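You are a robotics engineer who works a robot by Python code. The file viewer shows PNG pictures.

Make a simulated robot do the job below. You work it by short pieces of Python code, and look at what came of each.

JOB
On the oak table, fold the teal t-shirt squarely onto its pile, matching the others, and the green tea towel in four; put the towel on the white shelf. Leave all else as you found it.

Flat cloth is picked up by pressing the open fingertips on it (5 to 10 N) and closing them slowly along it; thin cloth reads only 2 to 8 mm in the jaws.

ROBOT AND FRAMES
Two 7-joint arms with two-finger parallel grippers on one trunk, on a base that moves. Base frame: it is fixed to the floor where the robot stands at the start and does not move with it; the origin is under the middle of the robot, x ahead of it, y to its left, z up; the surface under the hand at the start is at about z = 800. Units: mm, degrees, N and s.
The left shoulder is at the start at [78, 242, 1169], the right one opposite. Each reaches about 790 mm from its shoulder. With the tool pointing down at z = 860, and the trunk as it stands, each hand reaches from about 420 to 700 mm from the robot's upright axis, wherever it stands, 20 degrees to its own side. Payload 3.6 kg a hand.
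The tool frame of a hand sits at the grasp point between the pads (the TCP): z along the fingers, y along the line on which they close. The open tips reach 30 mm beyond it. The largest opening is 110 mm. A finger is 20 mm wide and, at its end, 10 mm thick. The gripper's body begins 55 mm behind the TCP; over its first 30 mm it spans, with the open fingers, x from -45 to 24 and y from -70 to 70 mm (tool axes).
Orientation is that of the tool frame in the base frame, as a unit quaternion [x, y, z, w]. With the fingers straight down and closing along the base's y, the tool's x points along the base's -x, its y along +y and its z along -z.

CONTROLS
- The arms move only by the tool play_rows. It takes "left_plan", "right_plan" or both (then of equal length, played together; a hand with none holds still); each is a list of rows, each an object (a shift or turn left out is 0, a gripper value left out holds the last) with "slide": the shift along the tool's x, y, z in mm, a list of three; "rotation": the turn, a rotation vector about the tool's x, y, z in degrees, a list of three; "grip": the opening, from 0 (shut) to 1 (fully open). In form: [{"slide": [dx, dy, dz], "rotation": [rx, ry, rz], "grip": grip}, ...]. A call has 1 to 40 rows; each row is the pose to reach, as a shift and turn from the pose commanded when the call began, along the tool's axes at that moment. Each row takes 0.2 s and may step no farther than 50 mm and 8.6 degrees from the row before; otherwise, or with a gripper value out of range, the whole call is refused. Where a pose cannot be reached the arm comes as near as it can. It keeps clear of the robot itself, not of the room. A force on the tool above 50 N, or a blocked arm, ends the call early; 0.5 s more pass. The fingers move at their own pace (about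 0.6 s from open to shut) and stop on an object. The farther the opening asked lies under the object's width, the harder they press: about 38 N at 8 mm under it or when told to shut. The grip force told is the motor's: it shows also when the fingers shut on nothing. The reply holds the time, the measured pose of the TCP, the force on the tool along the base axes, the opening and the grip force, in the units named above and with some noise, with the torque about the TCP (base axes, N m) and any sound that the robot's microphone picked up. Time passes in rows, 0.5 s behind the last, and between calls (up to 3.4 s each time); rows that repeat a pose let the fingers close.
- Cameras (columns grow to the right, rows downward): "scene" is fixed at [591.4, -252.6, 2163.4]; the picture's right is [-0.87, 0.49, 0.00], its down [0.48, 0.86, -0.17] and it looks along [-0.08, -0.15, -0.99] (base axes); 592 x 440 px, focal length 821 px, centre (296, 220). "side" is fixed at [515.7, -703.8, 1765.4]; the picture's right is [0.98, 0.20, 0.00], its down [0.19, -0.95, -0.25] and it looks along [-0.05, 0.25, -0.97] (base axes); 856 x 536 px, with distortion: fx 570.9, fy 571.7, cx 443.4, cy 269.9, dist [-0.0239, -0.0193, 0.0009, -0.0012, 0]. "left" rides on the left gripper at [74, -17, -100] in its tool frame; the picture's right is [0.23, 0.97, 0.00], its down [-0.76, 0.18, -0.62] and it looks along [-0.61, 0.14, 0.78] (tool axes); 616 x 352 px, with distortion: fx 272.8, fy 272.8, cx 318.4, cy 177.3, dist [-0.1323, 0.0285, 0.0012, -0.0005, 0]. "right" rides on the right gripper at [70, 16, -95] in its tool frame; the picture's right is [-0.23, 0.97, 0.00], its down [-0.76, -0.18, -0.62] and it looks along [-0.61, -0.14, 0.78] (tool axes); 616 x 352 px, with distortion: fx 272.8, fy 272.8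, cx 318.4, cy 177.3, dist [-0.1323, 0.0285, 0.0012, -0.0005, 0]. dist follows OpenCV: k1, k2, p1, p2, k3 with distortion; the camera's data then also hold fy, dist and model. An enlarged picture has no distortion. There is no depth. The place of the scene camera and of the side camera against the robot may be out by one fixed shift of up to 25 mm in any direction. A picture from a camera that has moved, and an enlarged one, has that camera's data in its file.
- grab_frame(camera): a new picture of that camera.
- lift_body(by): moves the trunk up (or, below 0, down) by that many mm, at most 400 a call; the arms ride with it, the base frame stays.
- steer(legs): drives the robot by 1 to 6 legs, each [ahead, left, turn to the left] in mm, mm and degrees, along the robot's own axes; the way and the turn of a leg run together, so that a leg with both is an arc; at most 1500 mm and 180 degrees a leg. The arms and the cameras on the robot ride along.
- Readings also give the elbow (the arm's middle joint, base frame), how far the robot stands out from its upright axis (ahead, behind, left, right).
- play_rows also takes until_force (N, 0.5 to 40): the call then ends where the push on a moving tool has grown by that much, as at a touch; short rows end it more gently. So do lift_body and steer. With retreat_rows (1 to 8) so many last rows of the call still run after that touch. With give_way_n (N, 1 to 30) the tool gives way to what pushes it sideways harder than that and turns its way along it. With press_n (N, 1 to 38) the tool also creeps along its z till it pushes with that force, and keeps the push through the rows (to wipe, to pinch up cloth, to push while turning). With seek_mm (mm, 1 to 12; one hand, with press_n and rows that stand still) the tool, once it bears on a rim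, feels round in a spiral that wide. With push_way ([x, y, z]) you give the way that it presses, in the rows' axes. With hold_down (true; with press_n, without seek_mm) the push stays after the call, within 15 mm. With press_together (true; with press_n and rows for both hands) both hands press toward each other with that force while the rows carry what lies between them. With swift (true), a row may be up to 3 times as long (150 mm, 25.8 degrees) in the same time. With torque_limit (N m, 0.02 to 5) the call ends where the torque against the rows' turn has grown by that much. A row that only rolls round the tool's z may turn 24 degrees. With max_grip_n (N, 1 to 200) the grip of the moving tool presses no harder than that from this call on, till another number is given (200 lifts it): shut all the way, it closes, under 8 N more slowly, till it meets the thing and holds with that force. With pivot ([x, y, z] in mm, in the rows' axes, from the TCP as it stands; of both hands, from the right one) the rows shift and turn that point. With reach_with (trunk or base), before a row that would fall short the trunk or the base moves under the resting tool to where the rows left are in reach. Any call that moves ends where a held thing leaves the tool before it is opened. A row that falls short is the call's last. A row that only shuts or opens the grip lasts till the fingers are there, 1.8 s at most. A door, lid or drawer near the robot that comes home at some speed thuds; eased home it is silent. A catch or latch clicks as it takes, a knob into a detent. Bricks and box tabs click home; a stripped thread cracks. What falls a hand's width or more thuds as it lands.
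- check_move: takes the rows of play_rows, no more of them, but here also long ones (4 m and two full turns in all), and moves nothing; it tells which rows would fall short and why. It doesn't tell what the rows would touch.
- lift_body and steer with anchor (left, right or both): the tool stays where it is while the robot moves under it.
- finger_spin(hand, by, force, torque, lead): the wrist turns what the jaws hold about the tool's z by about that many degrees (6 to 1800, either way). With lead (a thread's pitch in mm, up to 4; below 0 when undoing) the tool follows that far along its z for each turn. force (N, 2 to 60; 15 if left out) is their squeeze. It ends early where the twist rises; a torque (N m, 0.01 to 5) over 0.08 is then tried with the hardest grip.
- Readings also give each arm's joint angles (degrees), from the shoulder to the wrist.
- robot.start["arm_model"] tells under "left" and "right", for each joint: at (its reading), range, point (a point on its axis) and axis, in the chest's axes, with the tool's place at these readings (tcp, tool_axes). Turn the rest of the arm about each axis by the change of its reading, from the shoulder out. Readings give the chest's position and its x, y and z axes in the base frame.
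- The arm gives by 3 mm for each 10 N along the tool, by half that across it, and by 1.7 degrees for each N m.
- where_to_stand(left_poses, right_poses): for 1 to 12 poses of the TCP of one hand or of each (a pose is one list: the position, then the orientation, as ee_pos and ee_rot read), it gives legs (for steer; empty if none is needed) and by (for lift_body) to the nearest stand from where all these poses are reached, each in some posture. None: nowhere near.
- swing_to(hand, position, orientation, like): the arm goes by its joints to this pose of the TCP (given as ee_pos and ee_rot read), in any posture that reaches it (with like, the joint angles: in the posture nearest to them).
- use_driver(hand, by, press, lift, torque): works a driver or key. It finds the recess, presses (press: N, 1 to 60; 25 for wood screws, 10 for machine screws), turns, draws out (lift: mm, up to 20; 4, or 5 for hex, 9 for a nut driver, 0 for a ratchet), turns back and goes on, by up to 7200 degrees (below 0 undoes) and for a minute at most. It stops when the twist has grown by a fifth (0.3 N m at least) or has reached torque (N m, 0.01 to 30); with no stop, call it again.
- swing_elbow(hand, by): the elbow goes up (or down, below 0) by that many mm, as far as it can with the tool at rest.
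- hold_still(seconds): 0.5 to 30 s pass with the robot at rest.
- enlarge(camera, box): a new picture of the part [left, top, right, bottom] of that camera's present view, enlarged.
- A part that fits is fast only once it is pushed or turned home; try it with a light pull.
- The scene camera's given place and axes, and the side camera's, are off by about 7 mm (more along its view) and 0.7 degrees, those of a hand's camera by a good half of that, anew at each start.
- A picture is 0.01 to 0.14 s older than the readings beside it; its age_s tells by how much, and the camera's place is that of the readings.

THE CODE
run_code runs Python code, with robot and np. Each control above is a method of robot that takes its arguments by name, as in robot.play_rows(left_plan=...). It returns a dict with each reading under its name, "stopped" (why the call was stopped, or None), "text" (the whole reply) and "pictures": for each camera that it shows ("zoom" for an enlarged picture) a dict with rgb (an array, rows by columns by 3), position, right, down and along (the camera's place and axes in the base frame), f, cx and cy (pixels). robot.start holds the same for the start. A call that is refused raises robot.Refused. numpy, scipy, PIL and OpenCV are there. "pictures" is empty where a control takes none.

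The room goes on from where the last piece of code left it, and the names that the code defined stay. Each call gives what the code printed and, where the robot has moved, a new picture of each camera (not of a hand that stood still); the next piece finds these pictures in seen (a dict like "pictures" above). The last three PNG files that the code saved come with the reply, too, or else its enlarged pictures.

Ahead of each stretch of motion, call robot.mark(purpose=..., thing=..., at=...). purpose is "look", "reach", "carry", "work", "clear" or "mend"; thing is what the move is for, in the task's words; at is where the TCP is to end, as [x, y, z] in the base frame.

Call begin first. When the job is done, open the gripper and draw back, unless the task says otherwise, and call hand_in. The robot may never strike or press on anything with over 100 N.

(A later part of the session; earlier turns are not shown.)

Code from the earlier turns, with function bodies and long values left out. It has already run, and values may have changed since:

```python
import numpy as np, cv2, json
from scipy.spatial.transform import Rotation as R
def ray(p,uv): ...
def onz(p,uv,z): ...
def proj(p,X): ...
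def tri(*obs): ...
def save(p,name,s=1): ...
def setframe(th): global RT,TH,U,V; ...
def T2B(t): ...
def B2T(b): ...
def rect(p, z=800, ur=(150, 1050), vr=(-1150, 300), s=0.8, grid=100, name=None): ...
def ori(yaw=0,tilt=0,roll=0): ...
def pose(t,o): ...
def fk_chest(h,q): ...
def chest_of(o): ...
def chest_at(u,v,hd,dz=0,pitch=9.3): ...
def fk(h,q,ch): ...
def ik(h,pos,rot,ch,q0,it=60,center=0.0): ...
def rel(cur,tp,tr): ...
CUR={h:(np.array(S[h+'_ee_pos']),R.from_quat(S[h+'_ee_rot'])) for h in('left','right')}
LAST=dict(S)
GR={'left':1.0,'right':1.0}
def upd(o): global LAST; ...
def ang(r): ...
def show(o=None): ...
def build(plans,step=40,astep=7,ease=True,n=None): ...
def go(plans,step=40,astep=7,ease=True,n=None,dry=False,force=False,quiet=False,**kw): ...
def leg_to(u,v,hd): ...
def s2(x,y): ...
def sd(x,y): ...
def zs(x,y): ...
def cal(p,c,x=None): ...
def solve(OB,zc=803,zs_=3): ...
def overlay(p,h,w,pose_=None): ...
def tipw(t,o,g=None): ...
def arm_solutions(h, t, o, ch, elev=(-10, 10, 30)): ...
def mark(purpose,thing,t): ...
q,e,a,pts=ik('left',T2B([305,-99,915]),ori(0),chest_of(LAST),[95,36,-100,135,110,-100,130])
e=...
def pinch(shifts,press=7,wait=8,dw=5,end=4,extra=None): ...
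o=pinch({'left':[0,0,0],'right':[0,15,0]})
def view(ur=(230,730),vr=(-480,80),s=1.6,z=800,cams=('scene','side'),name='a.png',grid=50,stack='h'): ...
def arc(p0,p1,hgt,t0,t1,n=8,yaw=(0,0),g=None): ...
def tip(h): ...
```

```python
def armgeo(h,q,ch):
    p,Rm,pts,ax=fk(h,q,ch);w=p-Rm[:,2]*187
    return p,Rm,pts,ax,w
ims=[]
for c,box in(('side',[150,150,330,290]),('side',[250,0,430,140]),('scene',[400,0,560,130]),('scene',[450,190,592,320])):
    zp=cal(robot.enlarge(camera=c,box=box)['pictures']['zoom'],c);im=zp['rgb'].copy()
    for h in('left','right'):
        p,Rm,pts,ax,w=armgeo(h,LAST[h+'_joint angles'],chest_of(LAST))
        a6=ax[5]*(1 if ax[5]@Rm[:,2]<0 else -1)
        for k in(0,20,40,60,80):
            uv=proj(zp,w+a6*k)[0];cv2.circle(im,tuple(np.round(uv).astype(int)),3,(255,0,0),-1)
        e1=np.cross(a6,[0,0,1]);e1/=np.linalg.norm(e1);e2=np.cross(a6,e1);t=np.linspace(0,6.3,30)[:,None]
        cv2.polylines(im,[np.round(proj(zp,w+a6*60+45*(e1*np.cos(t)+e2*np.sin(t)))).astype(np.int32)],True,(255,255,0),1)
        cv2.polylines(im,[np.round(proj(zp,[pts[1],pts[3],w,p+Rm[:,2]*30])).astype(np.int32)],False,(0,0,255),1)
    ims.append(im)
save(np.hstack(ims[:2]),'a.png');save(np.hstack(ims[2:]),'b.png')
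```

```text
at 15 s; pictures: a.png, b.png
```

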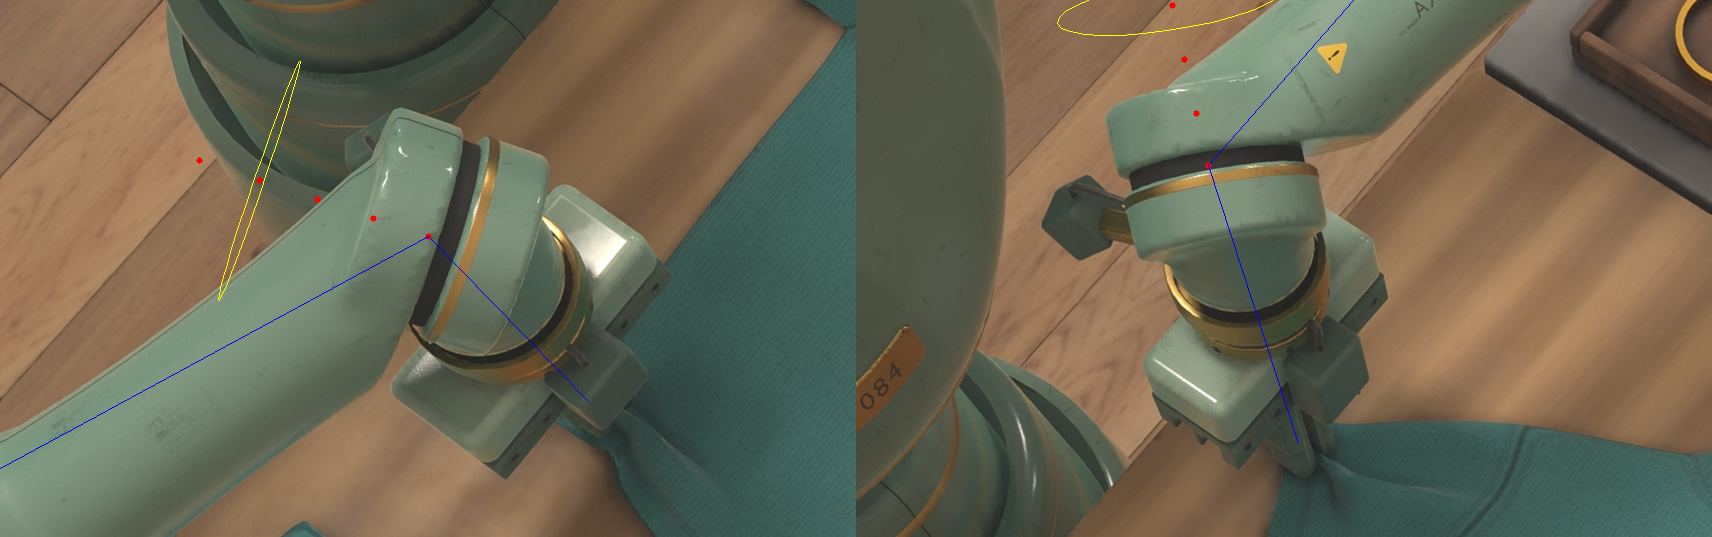

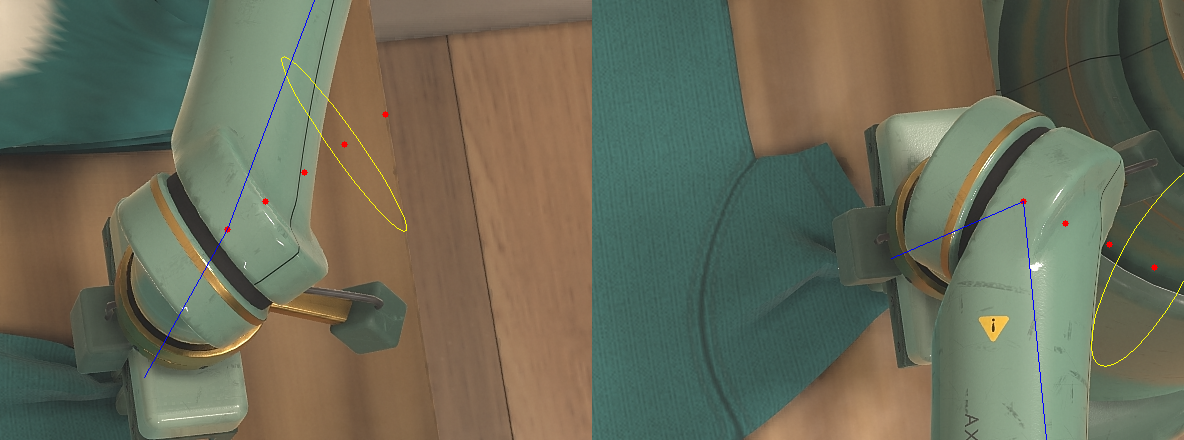

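```python
mark('work','teal t-shirt',[572,-100,852])
go({'left':arc(tip('left'),[562,-100,824],92,0,-20),'right':arc(tip('right'),[495,-380,819],42,0,-35)},step=22)
def grab(cams=('scene','side')):
    return {c:robot.grab_frame(camera=c)['pictures'][c] for c in cams}
def view(ur=(230,730),vr=(-480,80),s=1.4,z=800,cams=('scene','side'),name='a.png',grid=50,stack='h'):
    global PV
    PV=grab(cams);ims=[rect(cal(PV[c],c),z=z,ur=ur,vr=vr,s=s,grid=grid) for c in cams]
    save(np.hstack(ims) if stack=='h' else np.vstack(ims),name)
view()
```

```text
stopped: None | t 19.2 | base [   5.  -216.4] -0.1 chest [  59.5 -218.4 1171.5]
  left [572.7 -99.6 849.8] [  0.1 -20.    0.1] w 4.0 gf 8.6 F [-0.3 -0.7  0.3] elb [ 384.2   22.3 1099. ] q [87.0, 5.0, -96.0, 36.0, 136.0, -114.0, 68.0]
  right [ 511.8 -380.3  841.6] [  0.2 -34.6   0.7] w 5.4 gf 6.0 F [0.1 0.6 0.3] elb [ 364.3 -508.9 1049.1] q [75.0, 14.0, -72.0, 48.0, 142.0, -145.0, 92.0]
   {"left joints allow a turn about the tool's z of": [250.0, -110.0], "right joints allow a turn about the tool's z of": [100.0, -270.0]}
at 19 s; pictures: scene, right, left, side, a.png
```

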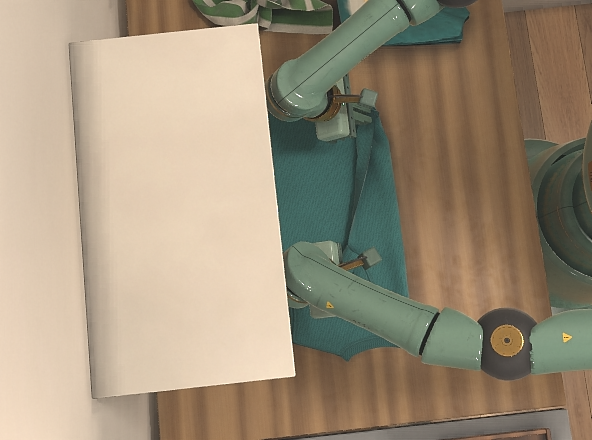

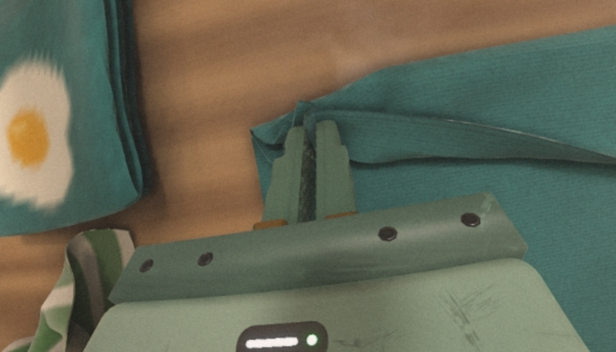

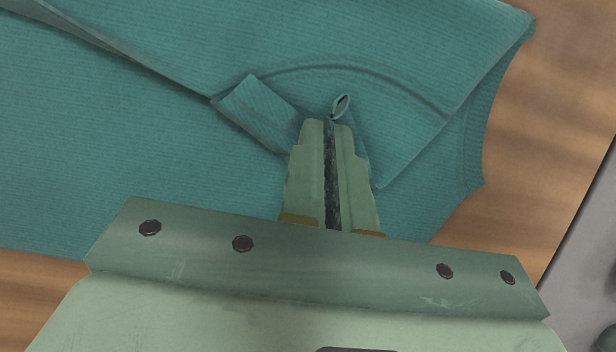

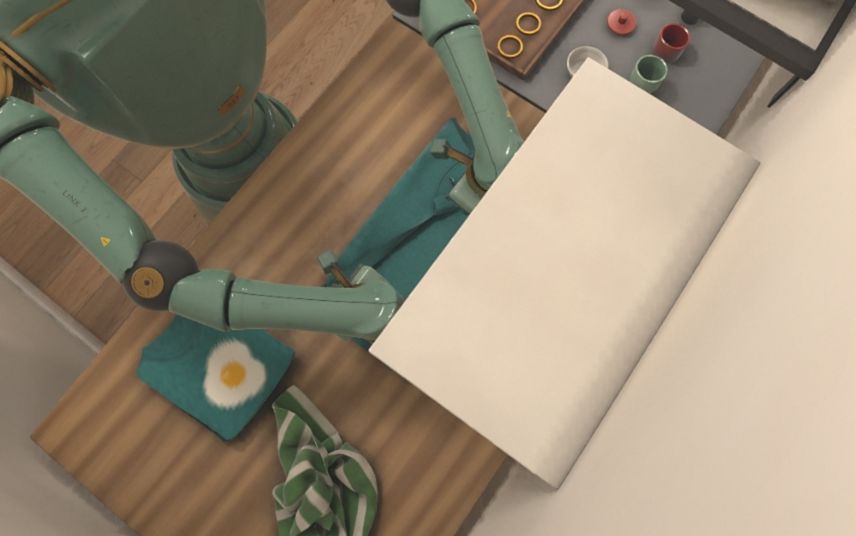

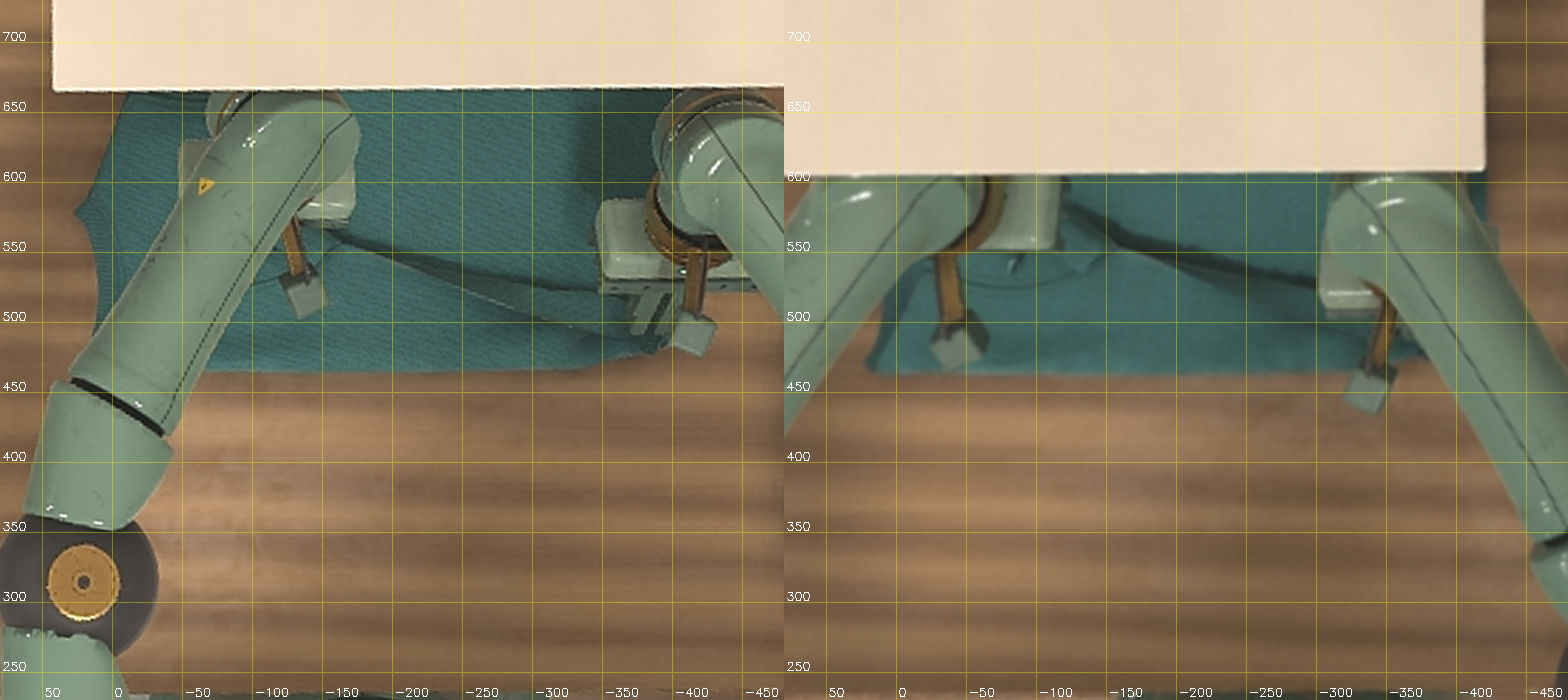

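```python
za=robot.enlarge(camera='left',box=[170,0,560,223]);zb=robot.enlarge(camera='right',box=[220,20,616,246])
save(np.vstack([za['pictures']['zoom']['rgb'],zb['pictures']['zoom']['rgb']]),'b.png',1.8)
view(cams=('left','right'),ur=(400,800),z=803,s=1.4)
```

```text
at 19 s; pictures: b.png, a.png
```

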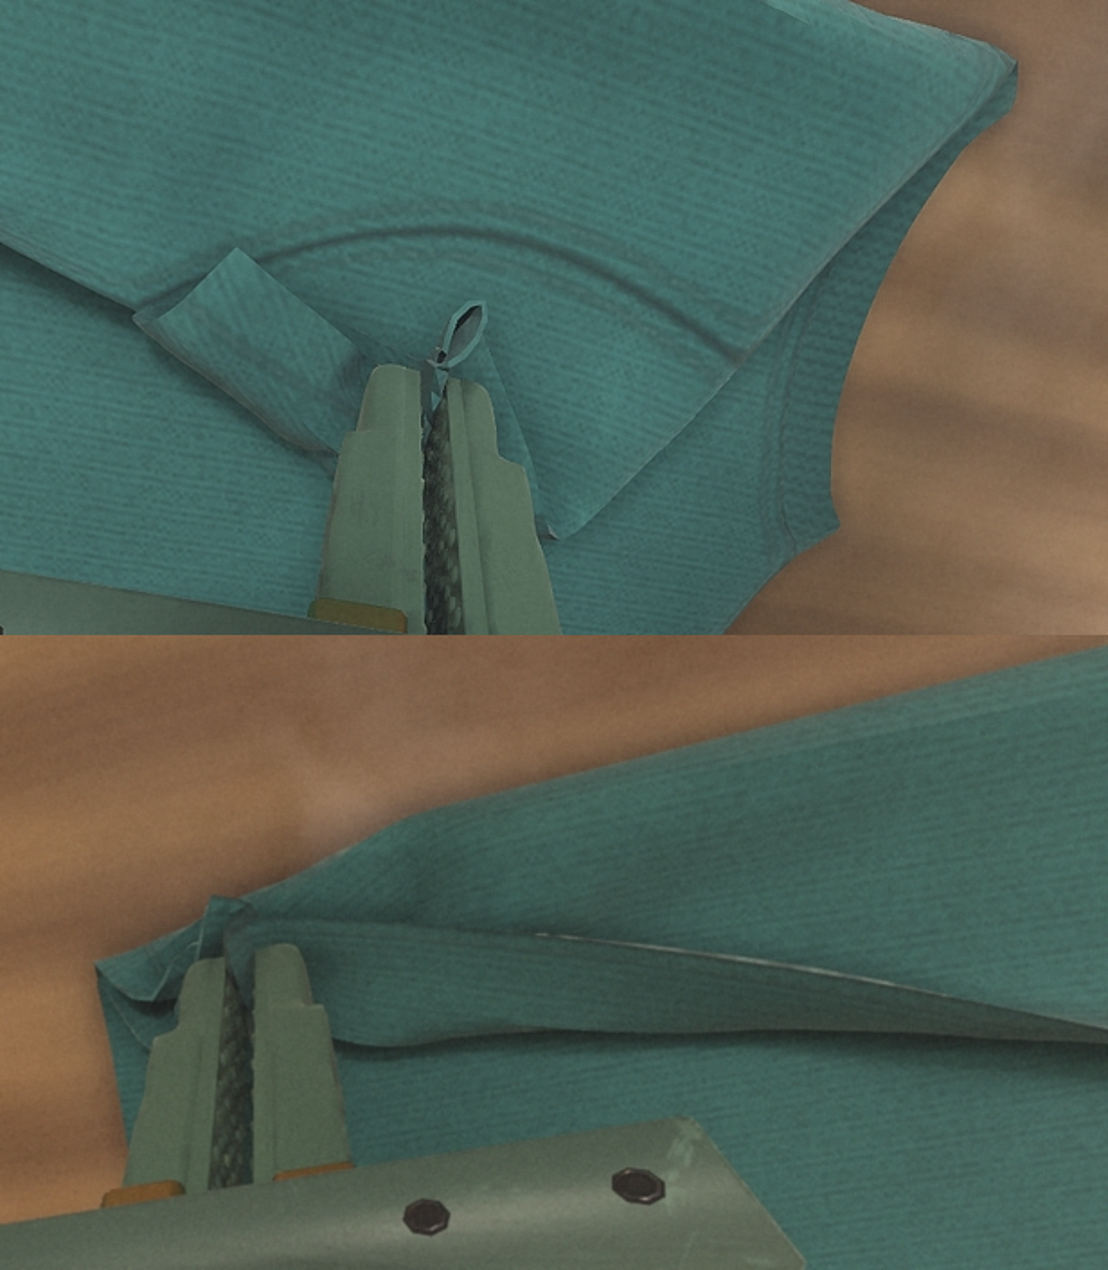

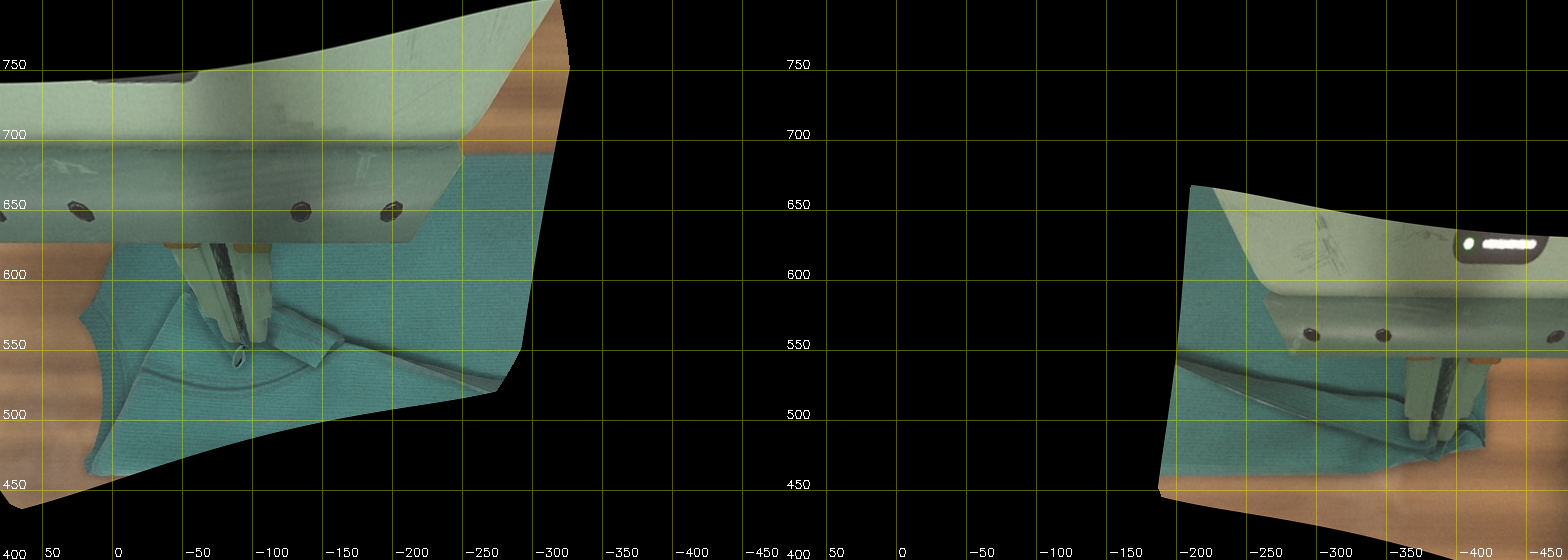

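```python
def trunk_overlay(name='a.png'):
    ims=[];c0,Rc=chest_of(LAST);t=np.linspace(0,2*np.pi,60)
    for c,box in(('side',[60,0,380,250]),('scene',[440,80,592,340])):
        zp=cal(robot.enlarge(camera=c,box=box)['pictures']['zoom'],c);im=zp['rgb'].copy()
        for dz,r,col in((-100,130,(255,0,0)),(-200,130,(255,255,0)),(-280,110,(0,255,255)),(-362,90,(255,0,255))):
            pts=c0+(Rc@np.c_[r*np.cos(t),r*np.sin(t),np.full(60,dz)].T).T
            cv2.polylines(im,[np.round(proj(zp,pts)).astype(np.int32)],True,col,1)
        cv2.polylines(im,[np.round(proj(zp,T2B([[236,-600,798],[236,100,798]]))).astype(np.int32)],False,(0,0,255),1)
        ims.append(im)
    save(ims[0],'a.png',1.5);save(ims[1],'b.png',1.5)
trunk_overlay()
for tl in(-45,-55,-65,-75):
    for p in([470,-385,835],):
        print(tl,end=' ');go({'right':[tipw(p,ori(0,tl))]},dry=True)
for yw in(60,90,135):
    for tl in (0,-30):
        print('yaw',yw,tl,end=' ');go({'right':[tipw([490,-390,835],ori(yw,tl))]},dry=True)
```

```text
-45 check: 3 rows; every row is in reach
-55 check: 4 rows; right hand would fall short: row 3, 4 (row 3: joint 5, 6 at its end (1 is at the shoulder); short by 7.0 mm and 7.0 degrees; the last pose is in reach with the trunk moved by -100.0 mm; with reach_with the robot looks for a place from which the rows are in reach)
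-65 check: 6 rows; right hand would fall short: row 3, 4, 5, 6 (row 3: joint 6 at its end (1 is at the shoulder); short by 1.0 mm and 3.0 degrees; the last pose is in reach with the trunk moved by -150.0 mm; with reach_with the robot looks for a place from which the rows are in reach)
-75 check: 7 rows; right hand would fall short: row 3, 4, 5, 6, 7 (row 3: joint 6 at its end (1 is at the shoulder); short by 1.0 mm and 5.0 degrees; no clear posture reaches the last pose from here; it does with the base 100.0 mm ahead and 0.0 to the left and the trunk moved by -150.0; with reach_with the robot looks for a place from which the rows are in reach)
yaw 60 0 check: 11 rows; every row is in reach
yaw 60 -30 check: 10 rows; every row is in reach
yaw 90 0 check: 15 rows; every row is in reach
yaw 90 -30 check: 14 rows; every row is in reach
yaw 135 0 check: 21 rows; every row is in reach
yaw 135 -30 check: 21 rows; every row is in reach
at 19 s; pictures: scene, side, a.png, b.png
```

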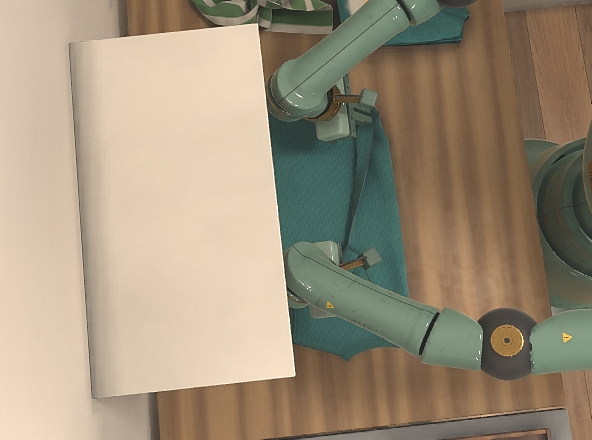

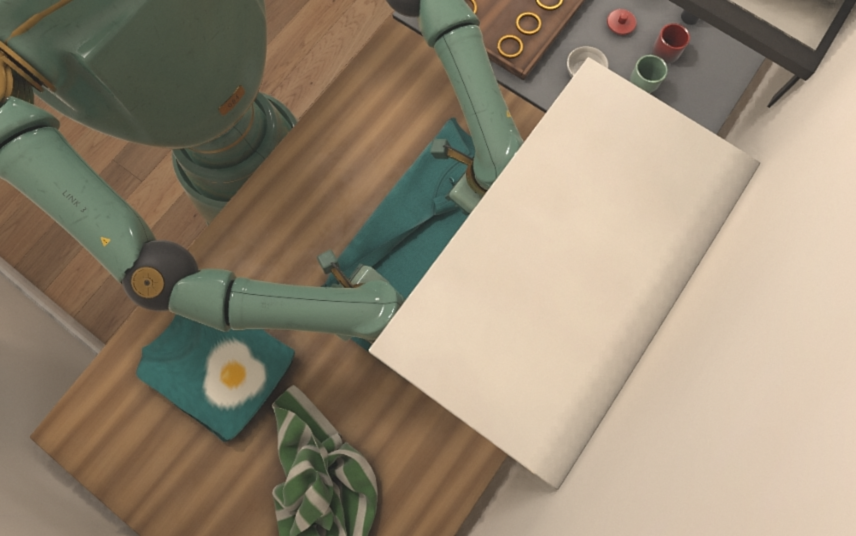

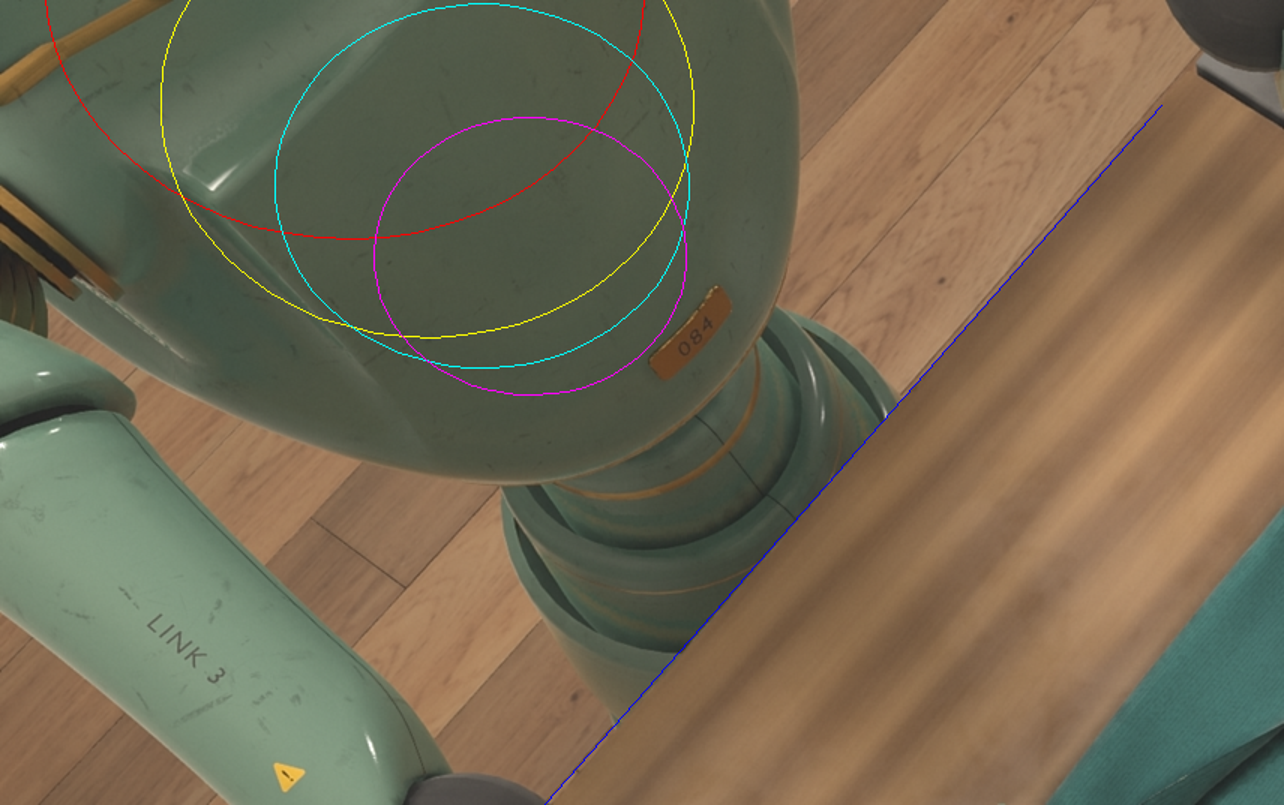

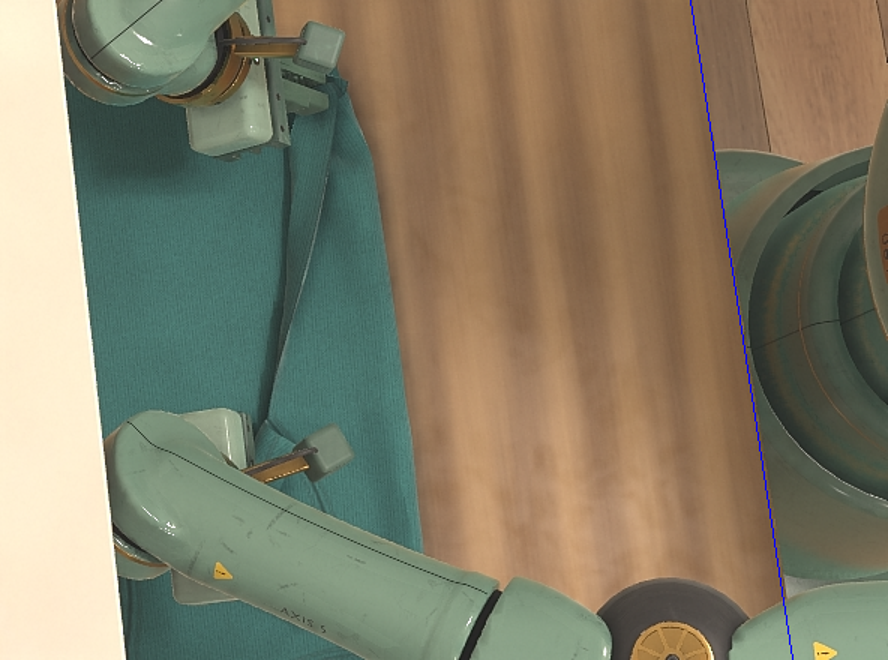

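```python
def lean(o,ang_,dirdeg):
    "lean the tool so that the wrist moves toward the table direction dirdeg (0: +u, 90: +v)"
    a=np.radians(dirdeg);ax=T2B([-np.sin(a),np.cos(a),0]);return R.from_rotvec(ax*np.radians(ang_))*o
print(ang(lean(ori(0),35,0)))
mark('mend','teal t-shirt',[470,-100,930])
pl={'left':[tipw([535,-100,862],ori(0,-20)),tipw([495,-100,890],ori(0,-22)),tipw([462,-100,903],ori(0,-25))],
    'right':[tipw([478,-380,842],lean(ori(-15),35,-8)),tipw([458,-378,853],lean(ori(-32),35,-16)),tipw([445,-375,856],lean(ori(-45),35,-22))]}
go(pl,step=20)
view()
```

```text
[ -0. -35.  -0.]
stopped: None | t 21.3 | base [   5.  -216.4] -0.1 chest [  59.5 -218.3 1171.8]
  left [474.2 -99.9 930.3] [  0.  -24.9   0.1] w 4.0 gf 8.4 F [ 0.1 -0.4  0. ] elb [ 375.8  122.4 1153.9] q [97.0, 24.0, -99.0, 81.0, 149.0, -115.0, 94.0]
  right [ 461.9 -381.6  880.3] [-49.3 -32.  -15.8] w 5.2 gf 6.1 F [ 0.1  0.5 -0.7] elb [ 339.  -602.1 1070.1] q [78.0, 32.0, -79.0, 78.0, 148.0, -124.0, 134.0]
   {"left joints allow a turn about the tool's z of": [300.0, -100.0], "right joints allow a turn about the tool's z of": [60.0, -330.0]}
at 21 s; pictures: scene, right, left, side, a.png
```

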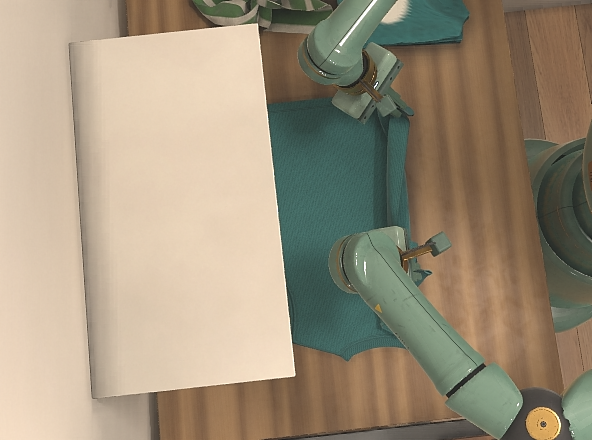

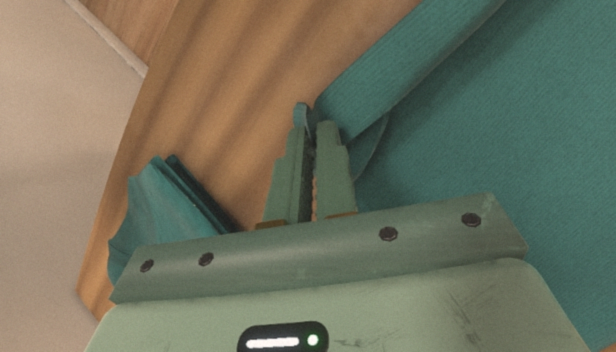

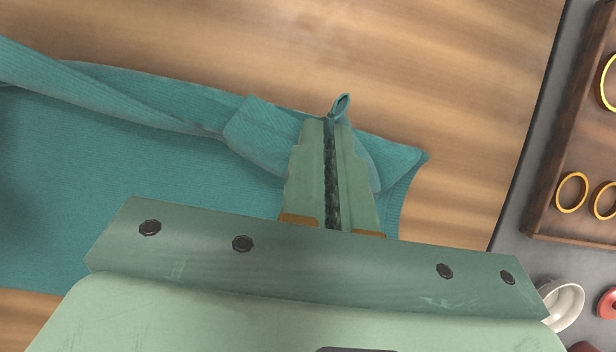

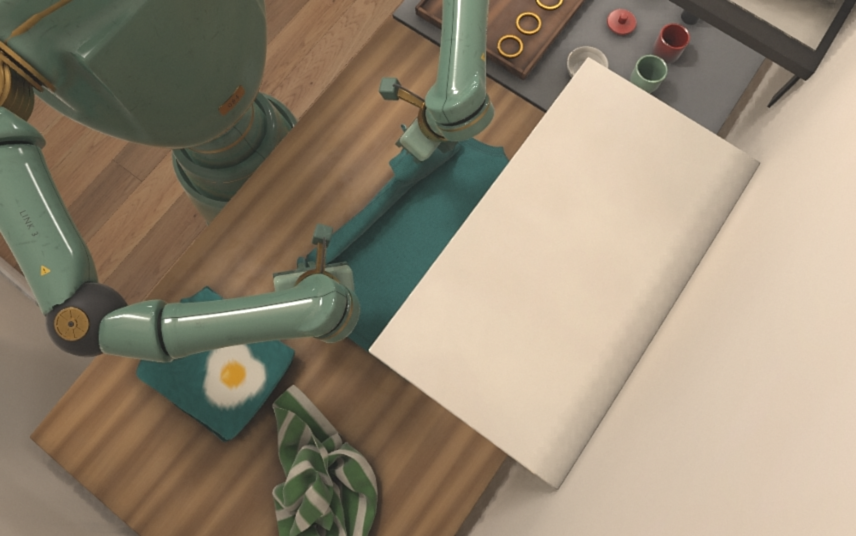

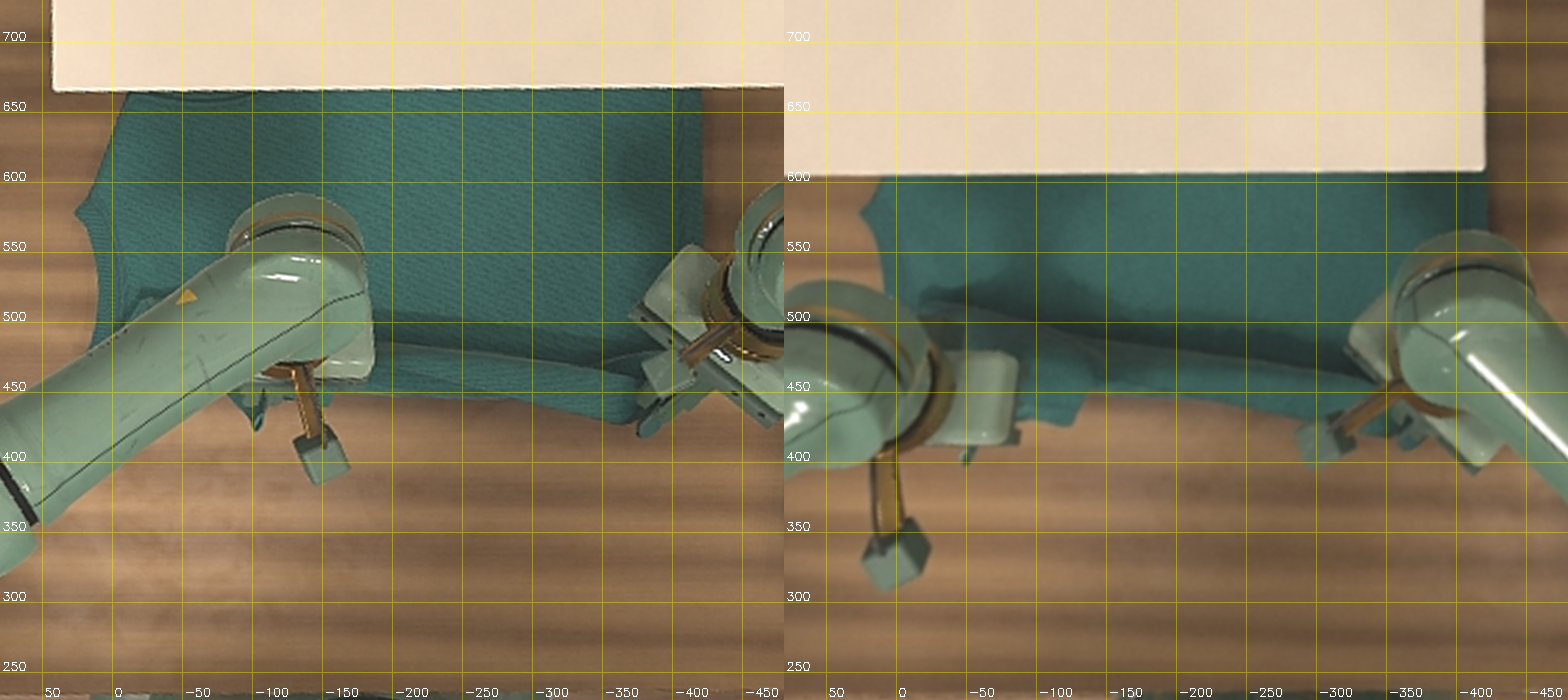

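```python
view(cams=('left','right'),ur=(350,750),z=803,s=1.4)
zb=robot.enlarge(camera='side',box=[280,120,480,290]);zc=robot.enlarge(camera='scene',box=[330,70,460,200])
save(zb['pictures']['zoom'],'b.png',1.3);save(zc['pictures']['zoom'],'c.png',1.3)
```

```text
at 21 s; pictures: a.png, b.png, c.png
```

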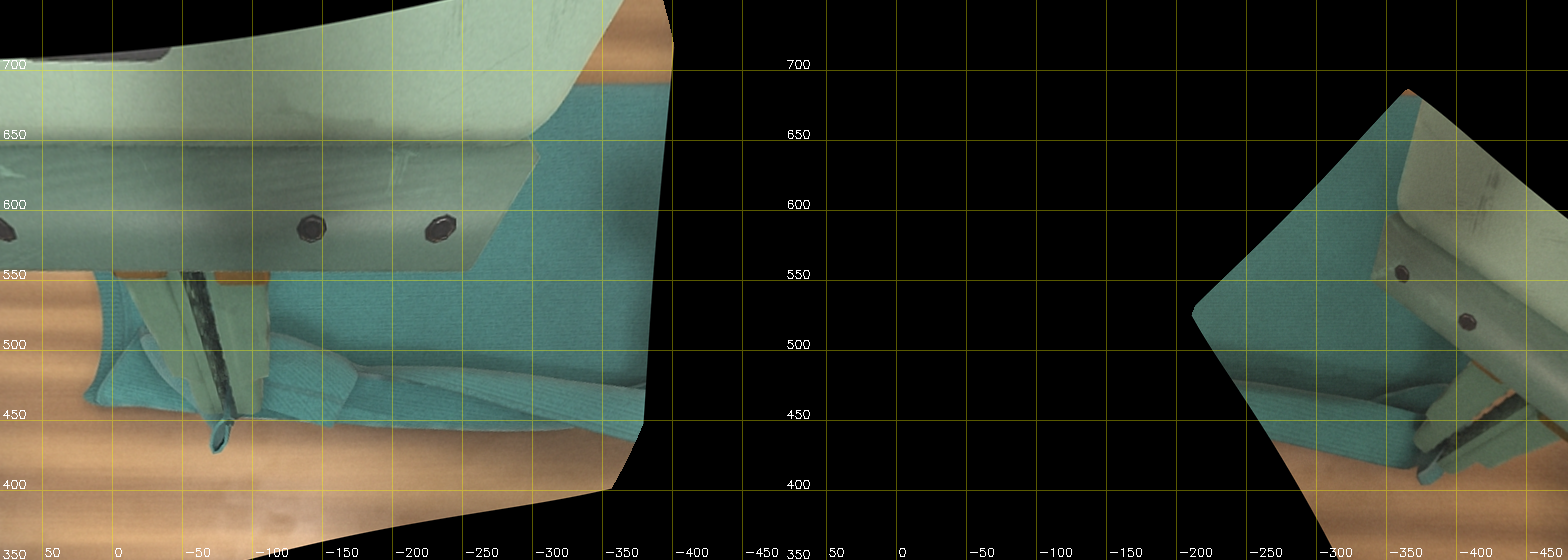

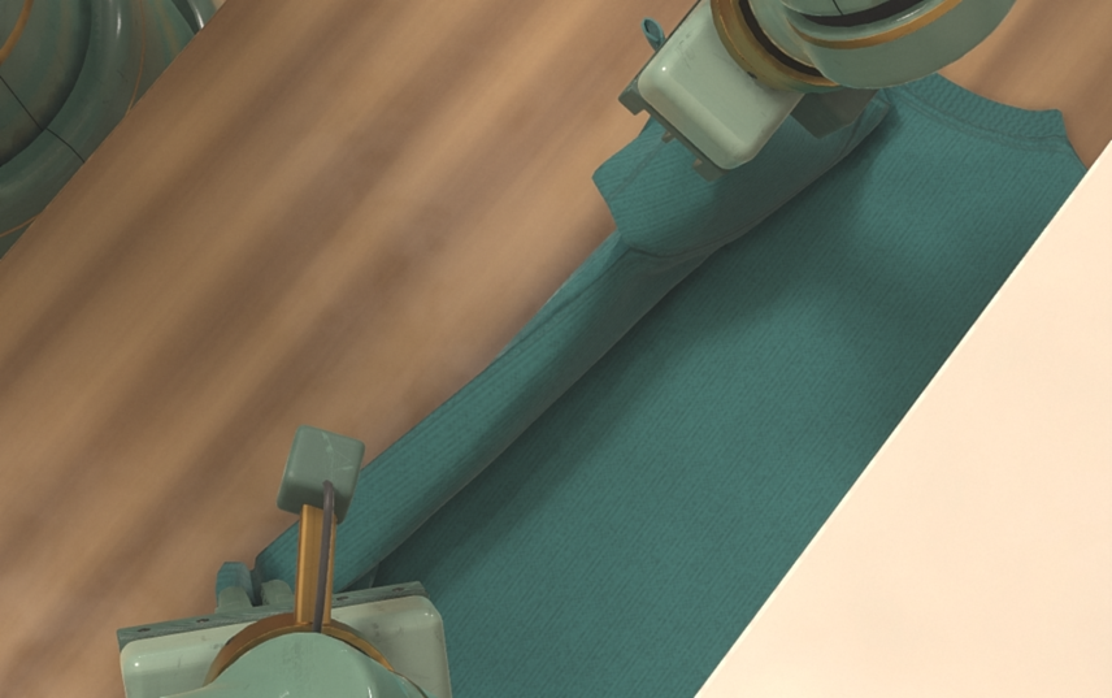

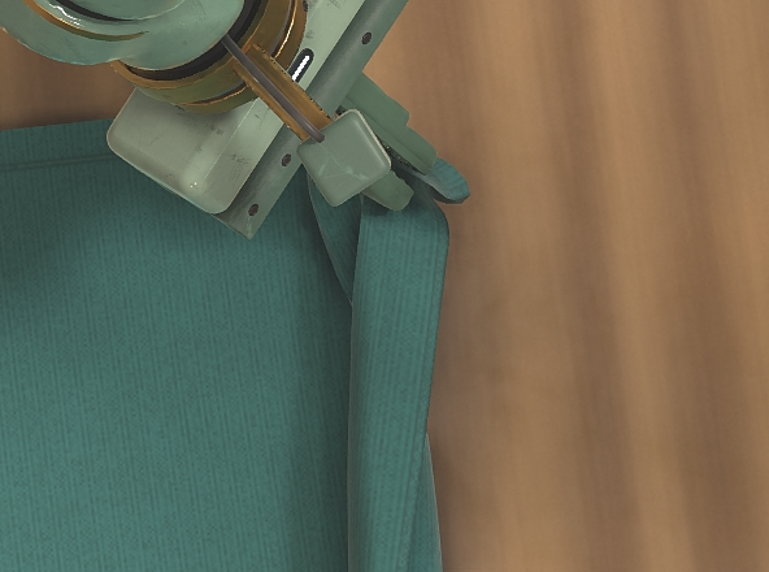

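```python
mark('mend','teal t-shirt',[395,-100,920])
pl={'left':[tipw([420,-100,905],ori(0,-25)),tipw([380,-100,892],ori(0,-25))],
    'right':[tipw([420,-380,846],lean(ori(-35),35,-18)),tipw([398,-384,835],lean(ori(-25),35,-12))]}
go(pl,step=22)
view(cams=('scene','left'))
```

```text
stopped: None | t 23.5 | base [   5.  -216.4] -0.1 chest [  59.7 -218.3 1171.1]
  left [393.3 -99.5 918.8] [ -0.  -25.2  -0.2] w 4.0 gf 8.9 F [ 0.1 -0.4 -0.2] elb [ 359.4  161.1 1143.9] q [95.0, 31.0, -99.0, 103.0, 142.0, -107.0, 104.0]
  right [ 414.3 -388.   860.3] [-28.2 -33.9  -9.3] w 5.2 gf 6.4 F [ 0.1  1.  -0.6] elb [ 322.7 -619.1 1052. ] q [73.0, 36.0, -79.0, 89.0, 144.0, -125.0, 123.0]
   {"left joints allow a turn about the tool's z of": [320.0, -110.0], "right joints allow a turn about the tool's z of": [90.0, -320.0]}
at 24 s; pictures: scene, right, left, side, a.png
```

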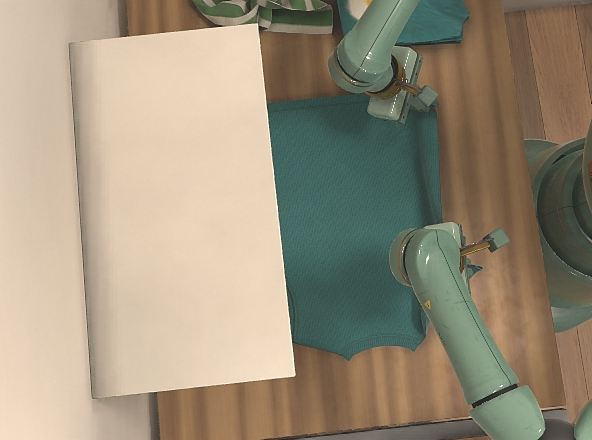

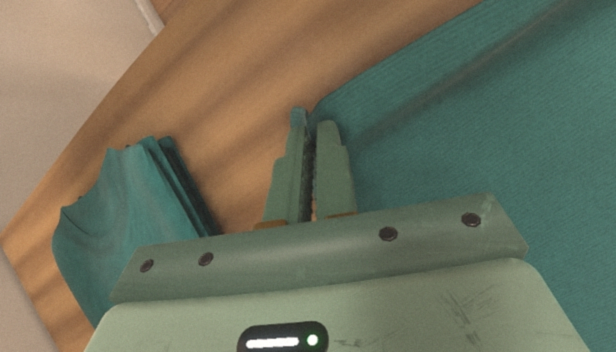

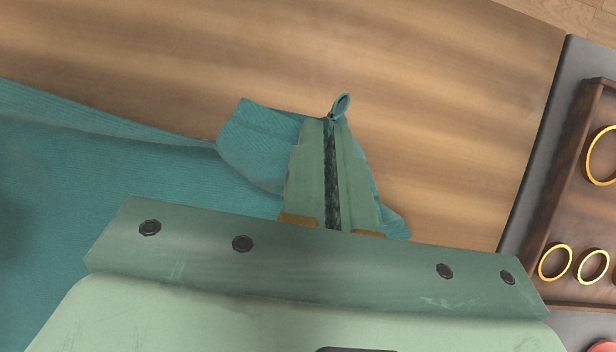

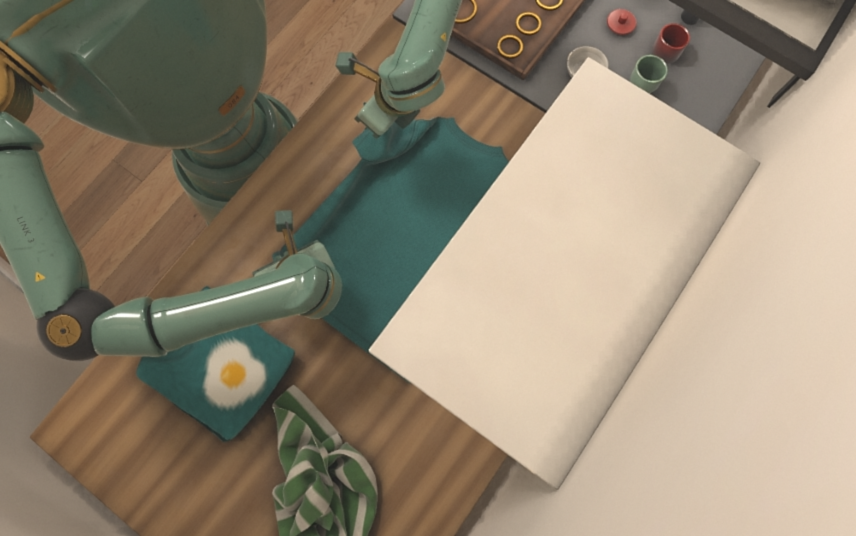

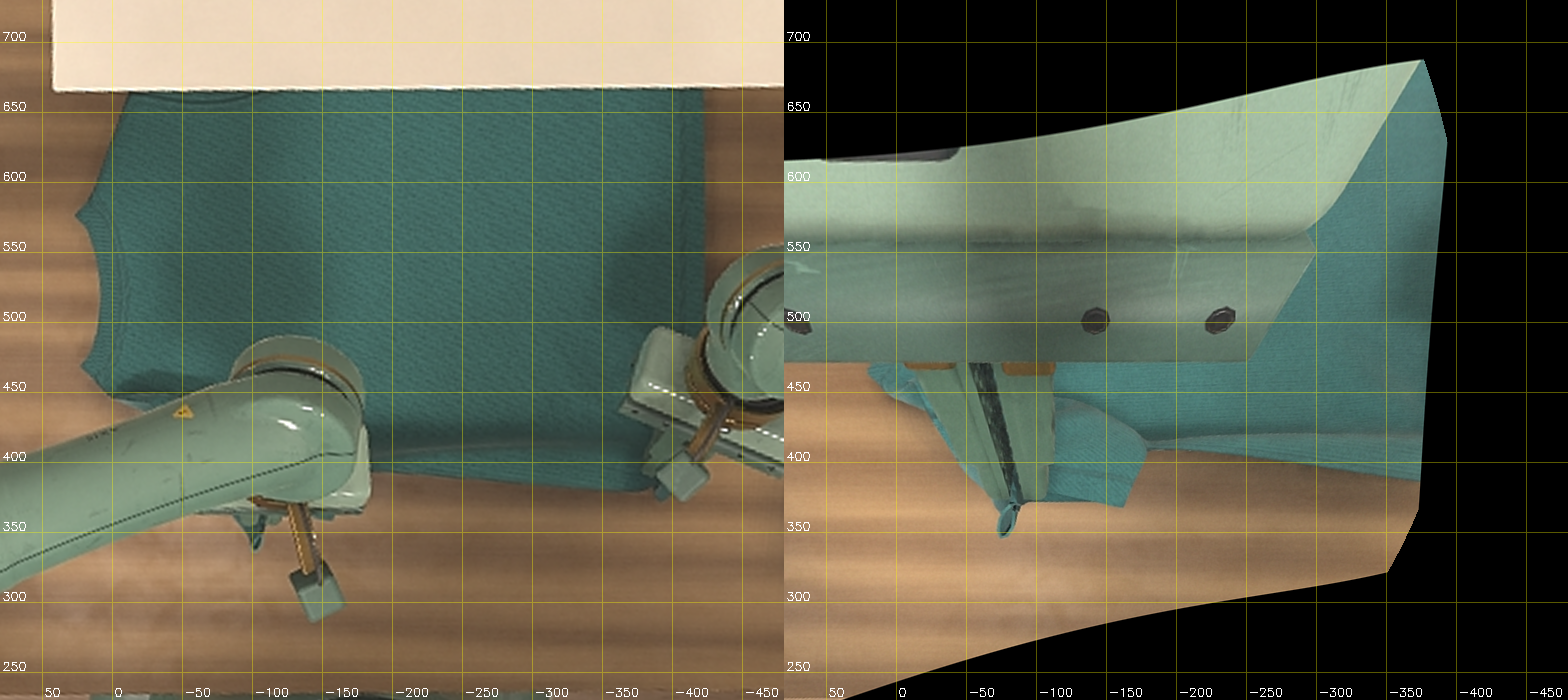

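```python
mark('mend','teal t-shirt',[395,-402,840])
go({'right':[tipw([388,-384,818],lean(ori(-10),15,-5)),tipw([381,-380,804],ori(0))]},step=20,quiet=True)
go({'right':[tipw([381,-394,803],ori(0),0.3),tipw([384,-398,822],ori(8),0.3),tipw([392,-402,824],ori(50),0.28),tipw([394,-402,814],ori(90),0.28)]},step=20,astep=8.2)
view(cams=('scene','right'))
```

```text
stopped: None | t 28.8 | base [   5.  -216.4] -0.1 chest [  59.7 -218.3 1171.1]
  left [392.8 -99.5 919.3] [ -0.  -25.2  -0.2] w 4.0 gf 8.5 F [ 0.2 -0.4 -0.2] elb [ 359.2  162.  1145. ] q [96.0, 31.0, -99.0, 103.0, 142.0, -107.0, 104.0]
  right [ 393.8 -402.5  844.1] [89.8  0.2  0.3] w 30.1 gf 0.0 F [ 0.1  0.1 -0.1] elb [ 256.5 -655.2  998.8] q [52.0, 43.0, -62.0, 121.0, 102.0, -124.0, 20.0]
   {"right joints allow a turn about the tool's z of": [150.0, -200.0]}
at 29 s; pictures: scene, right, side, a.png
```

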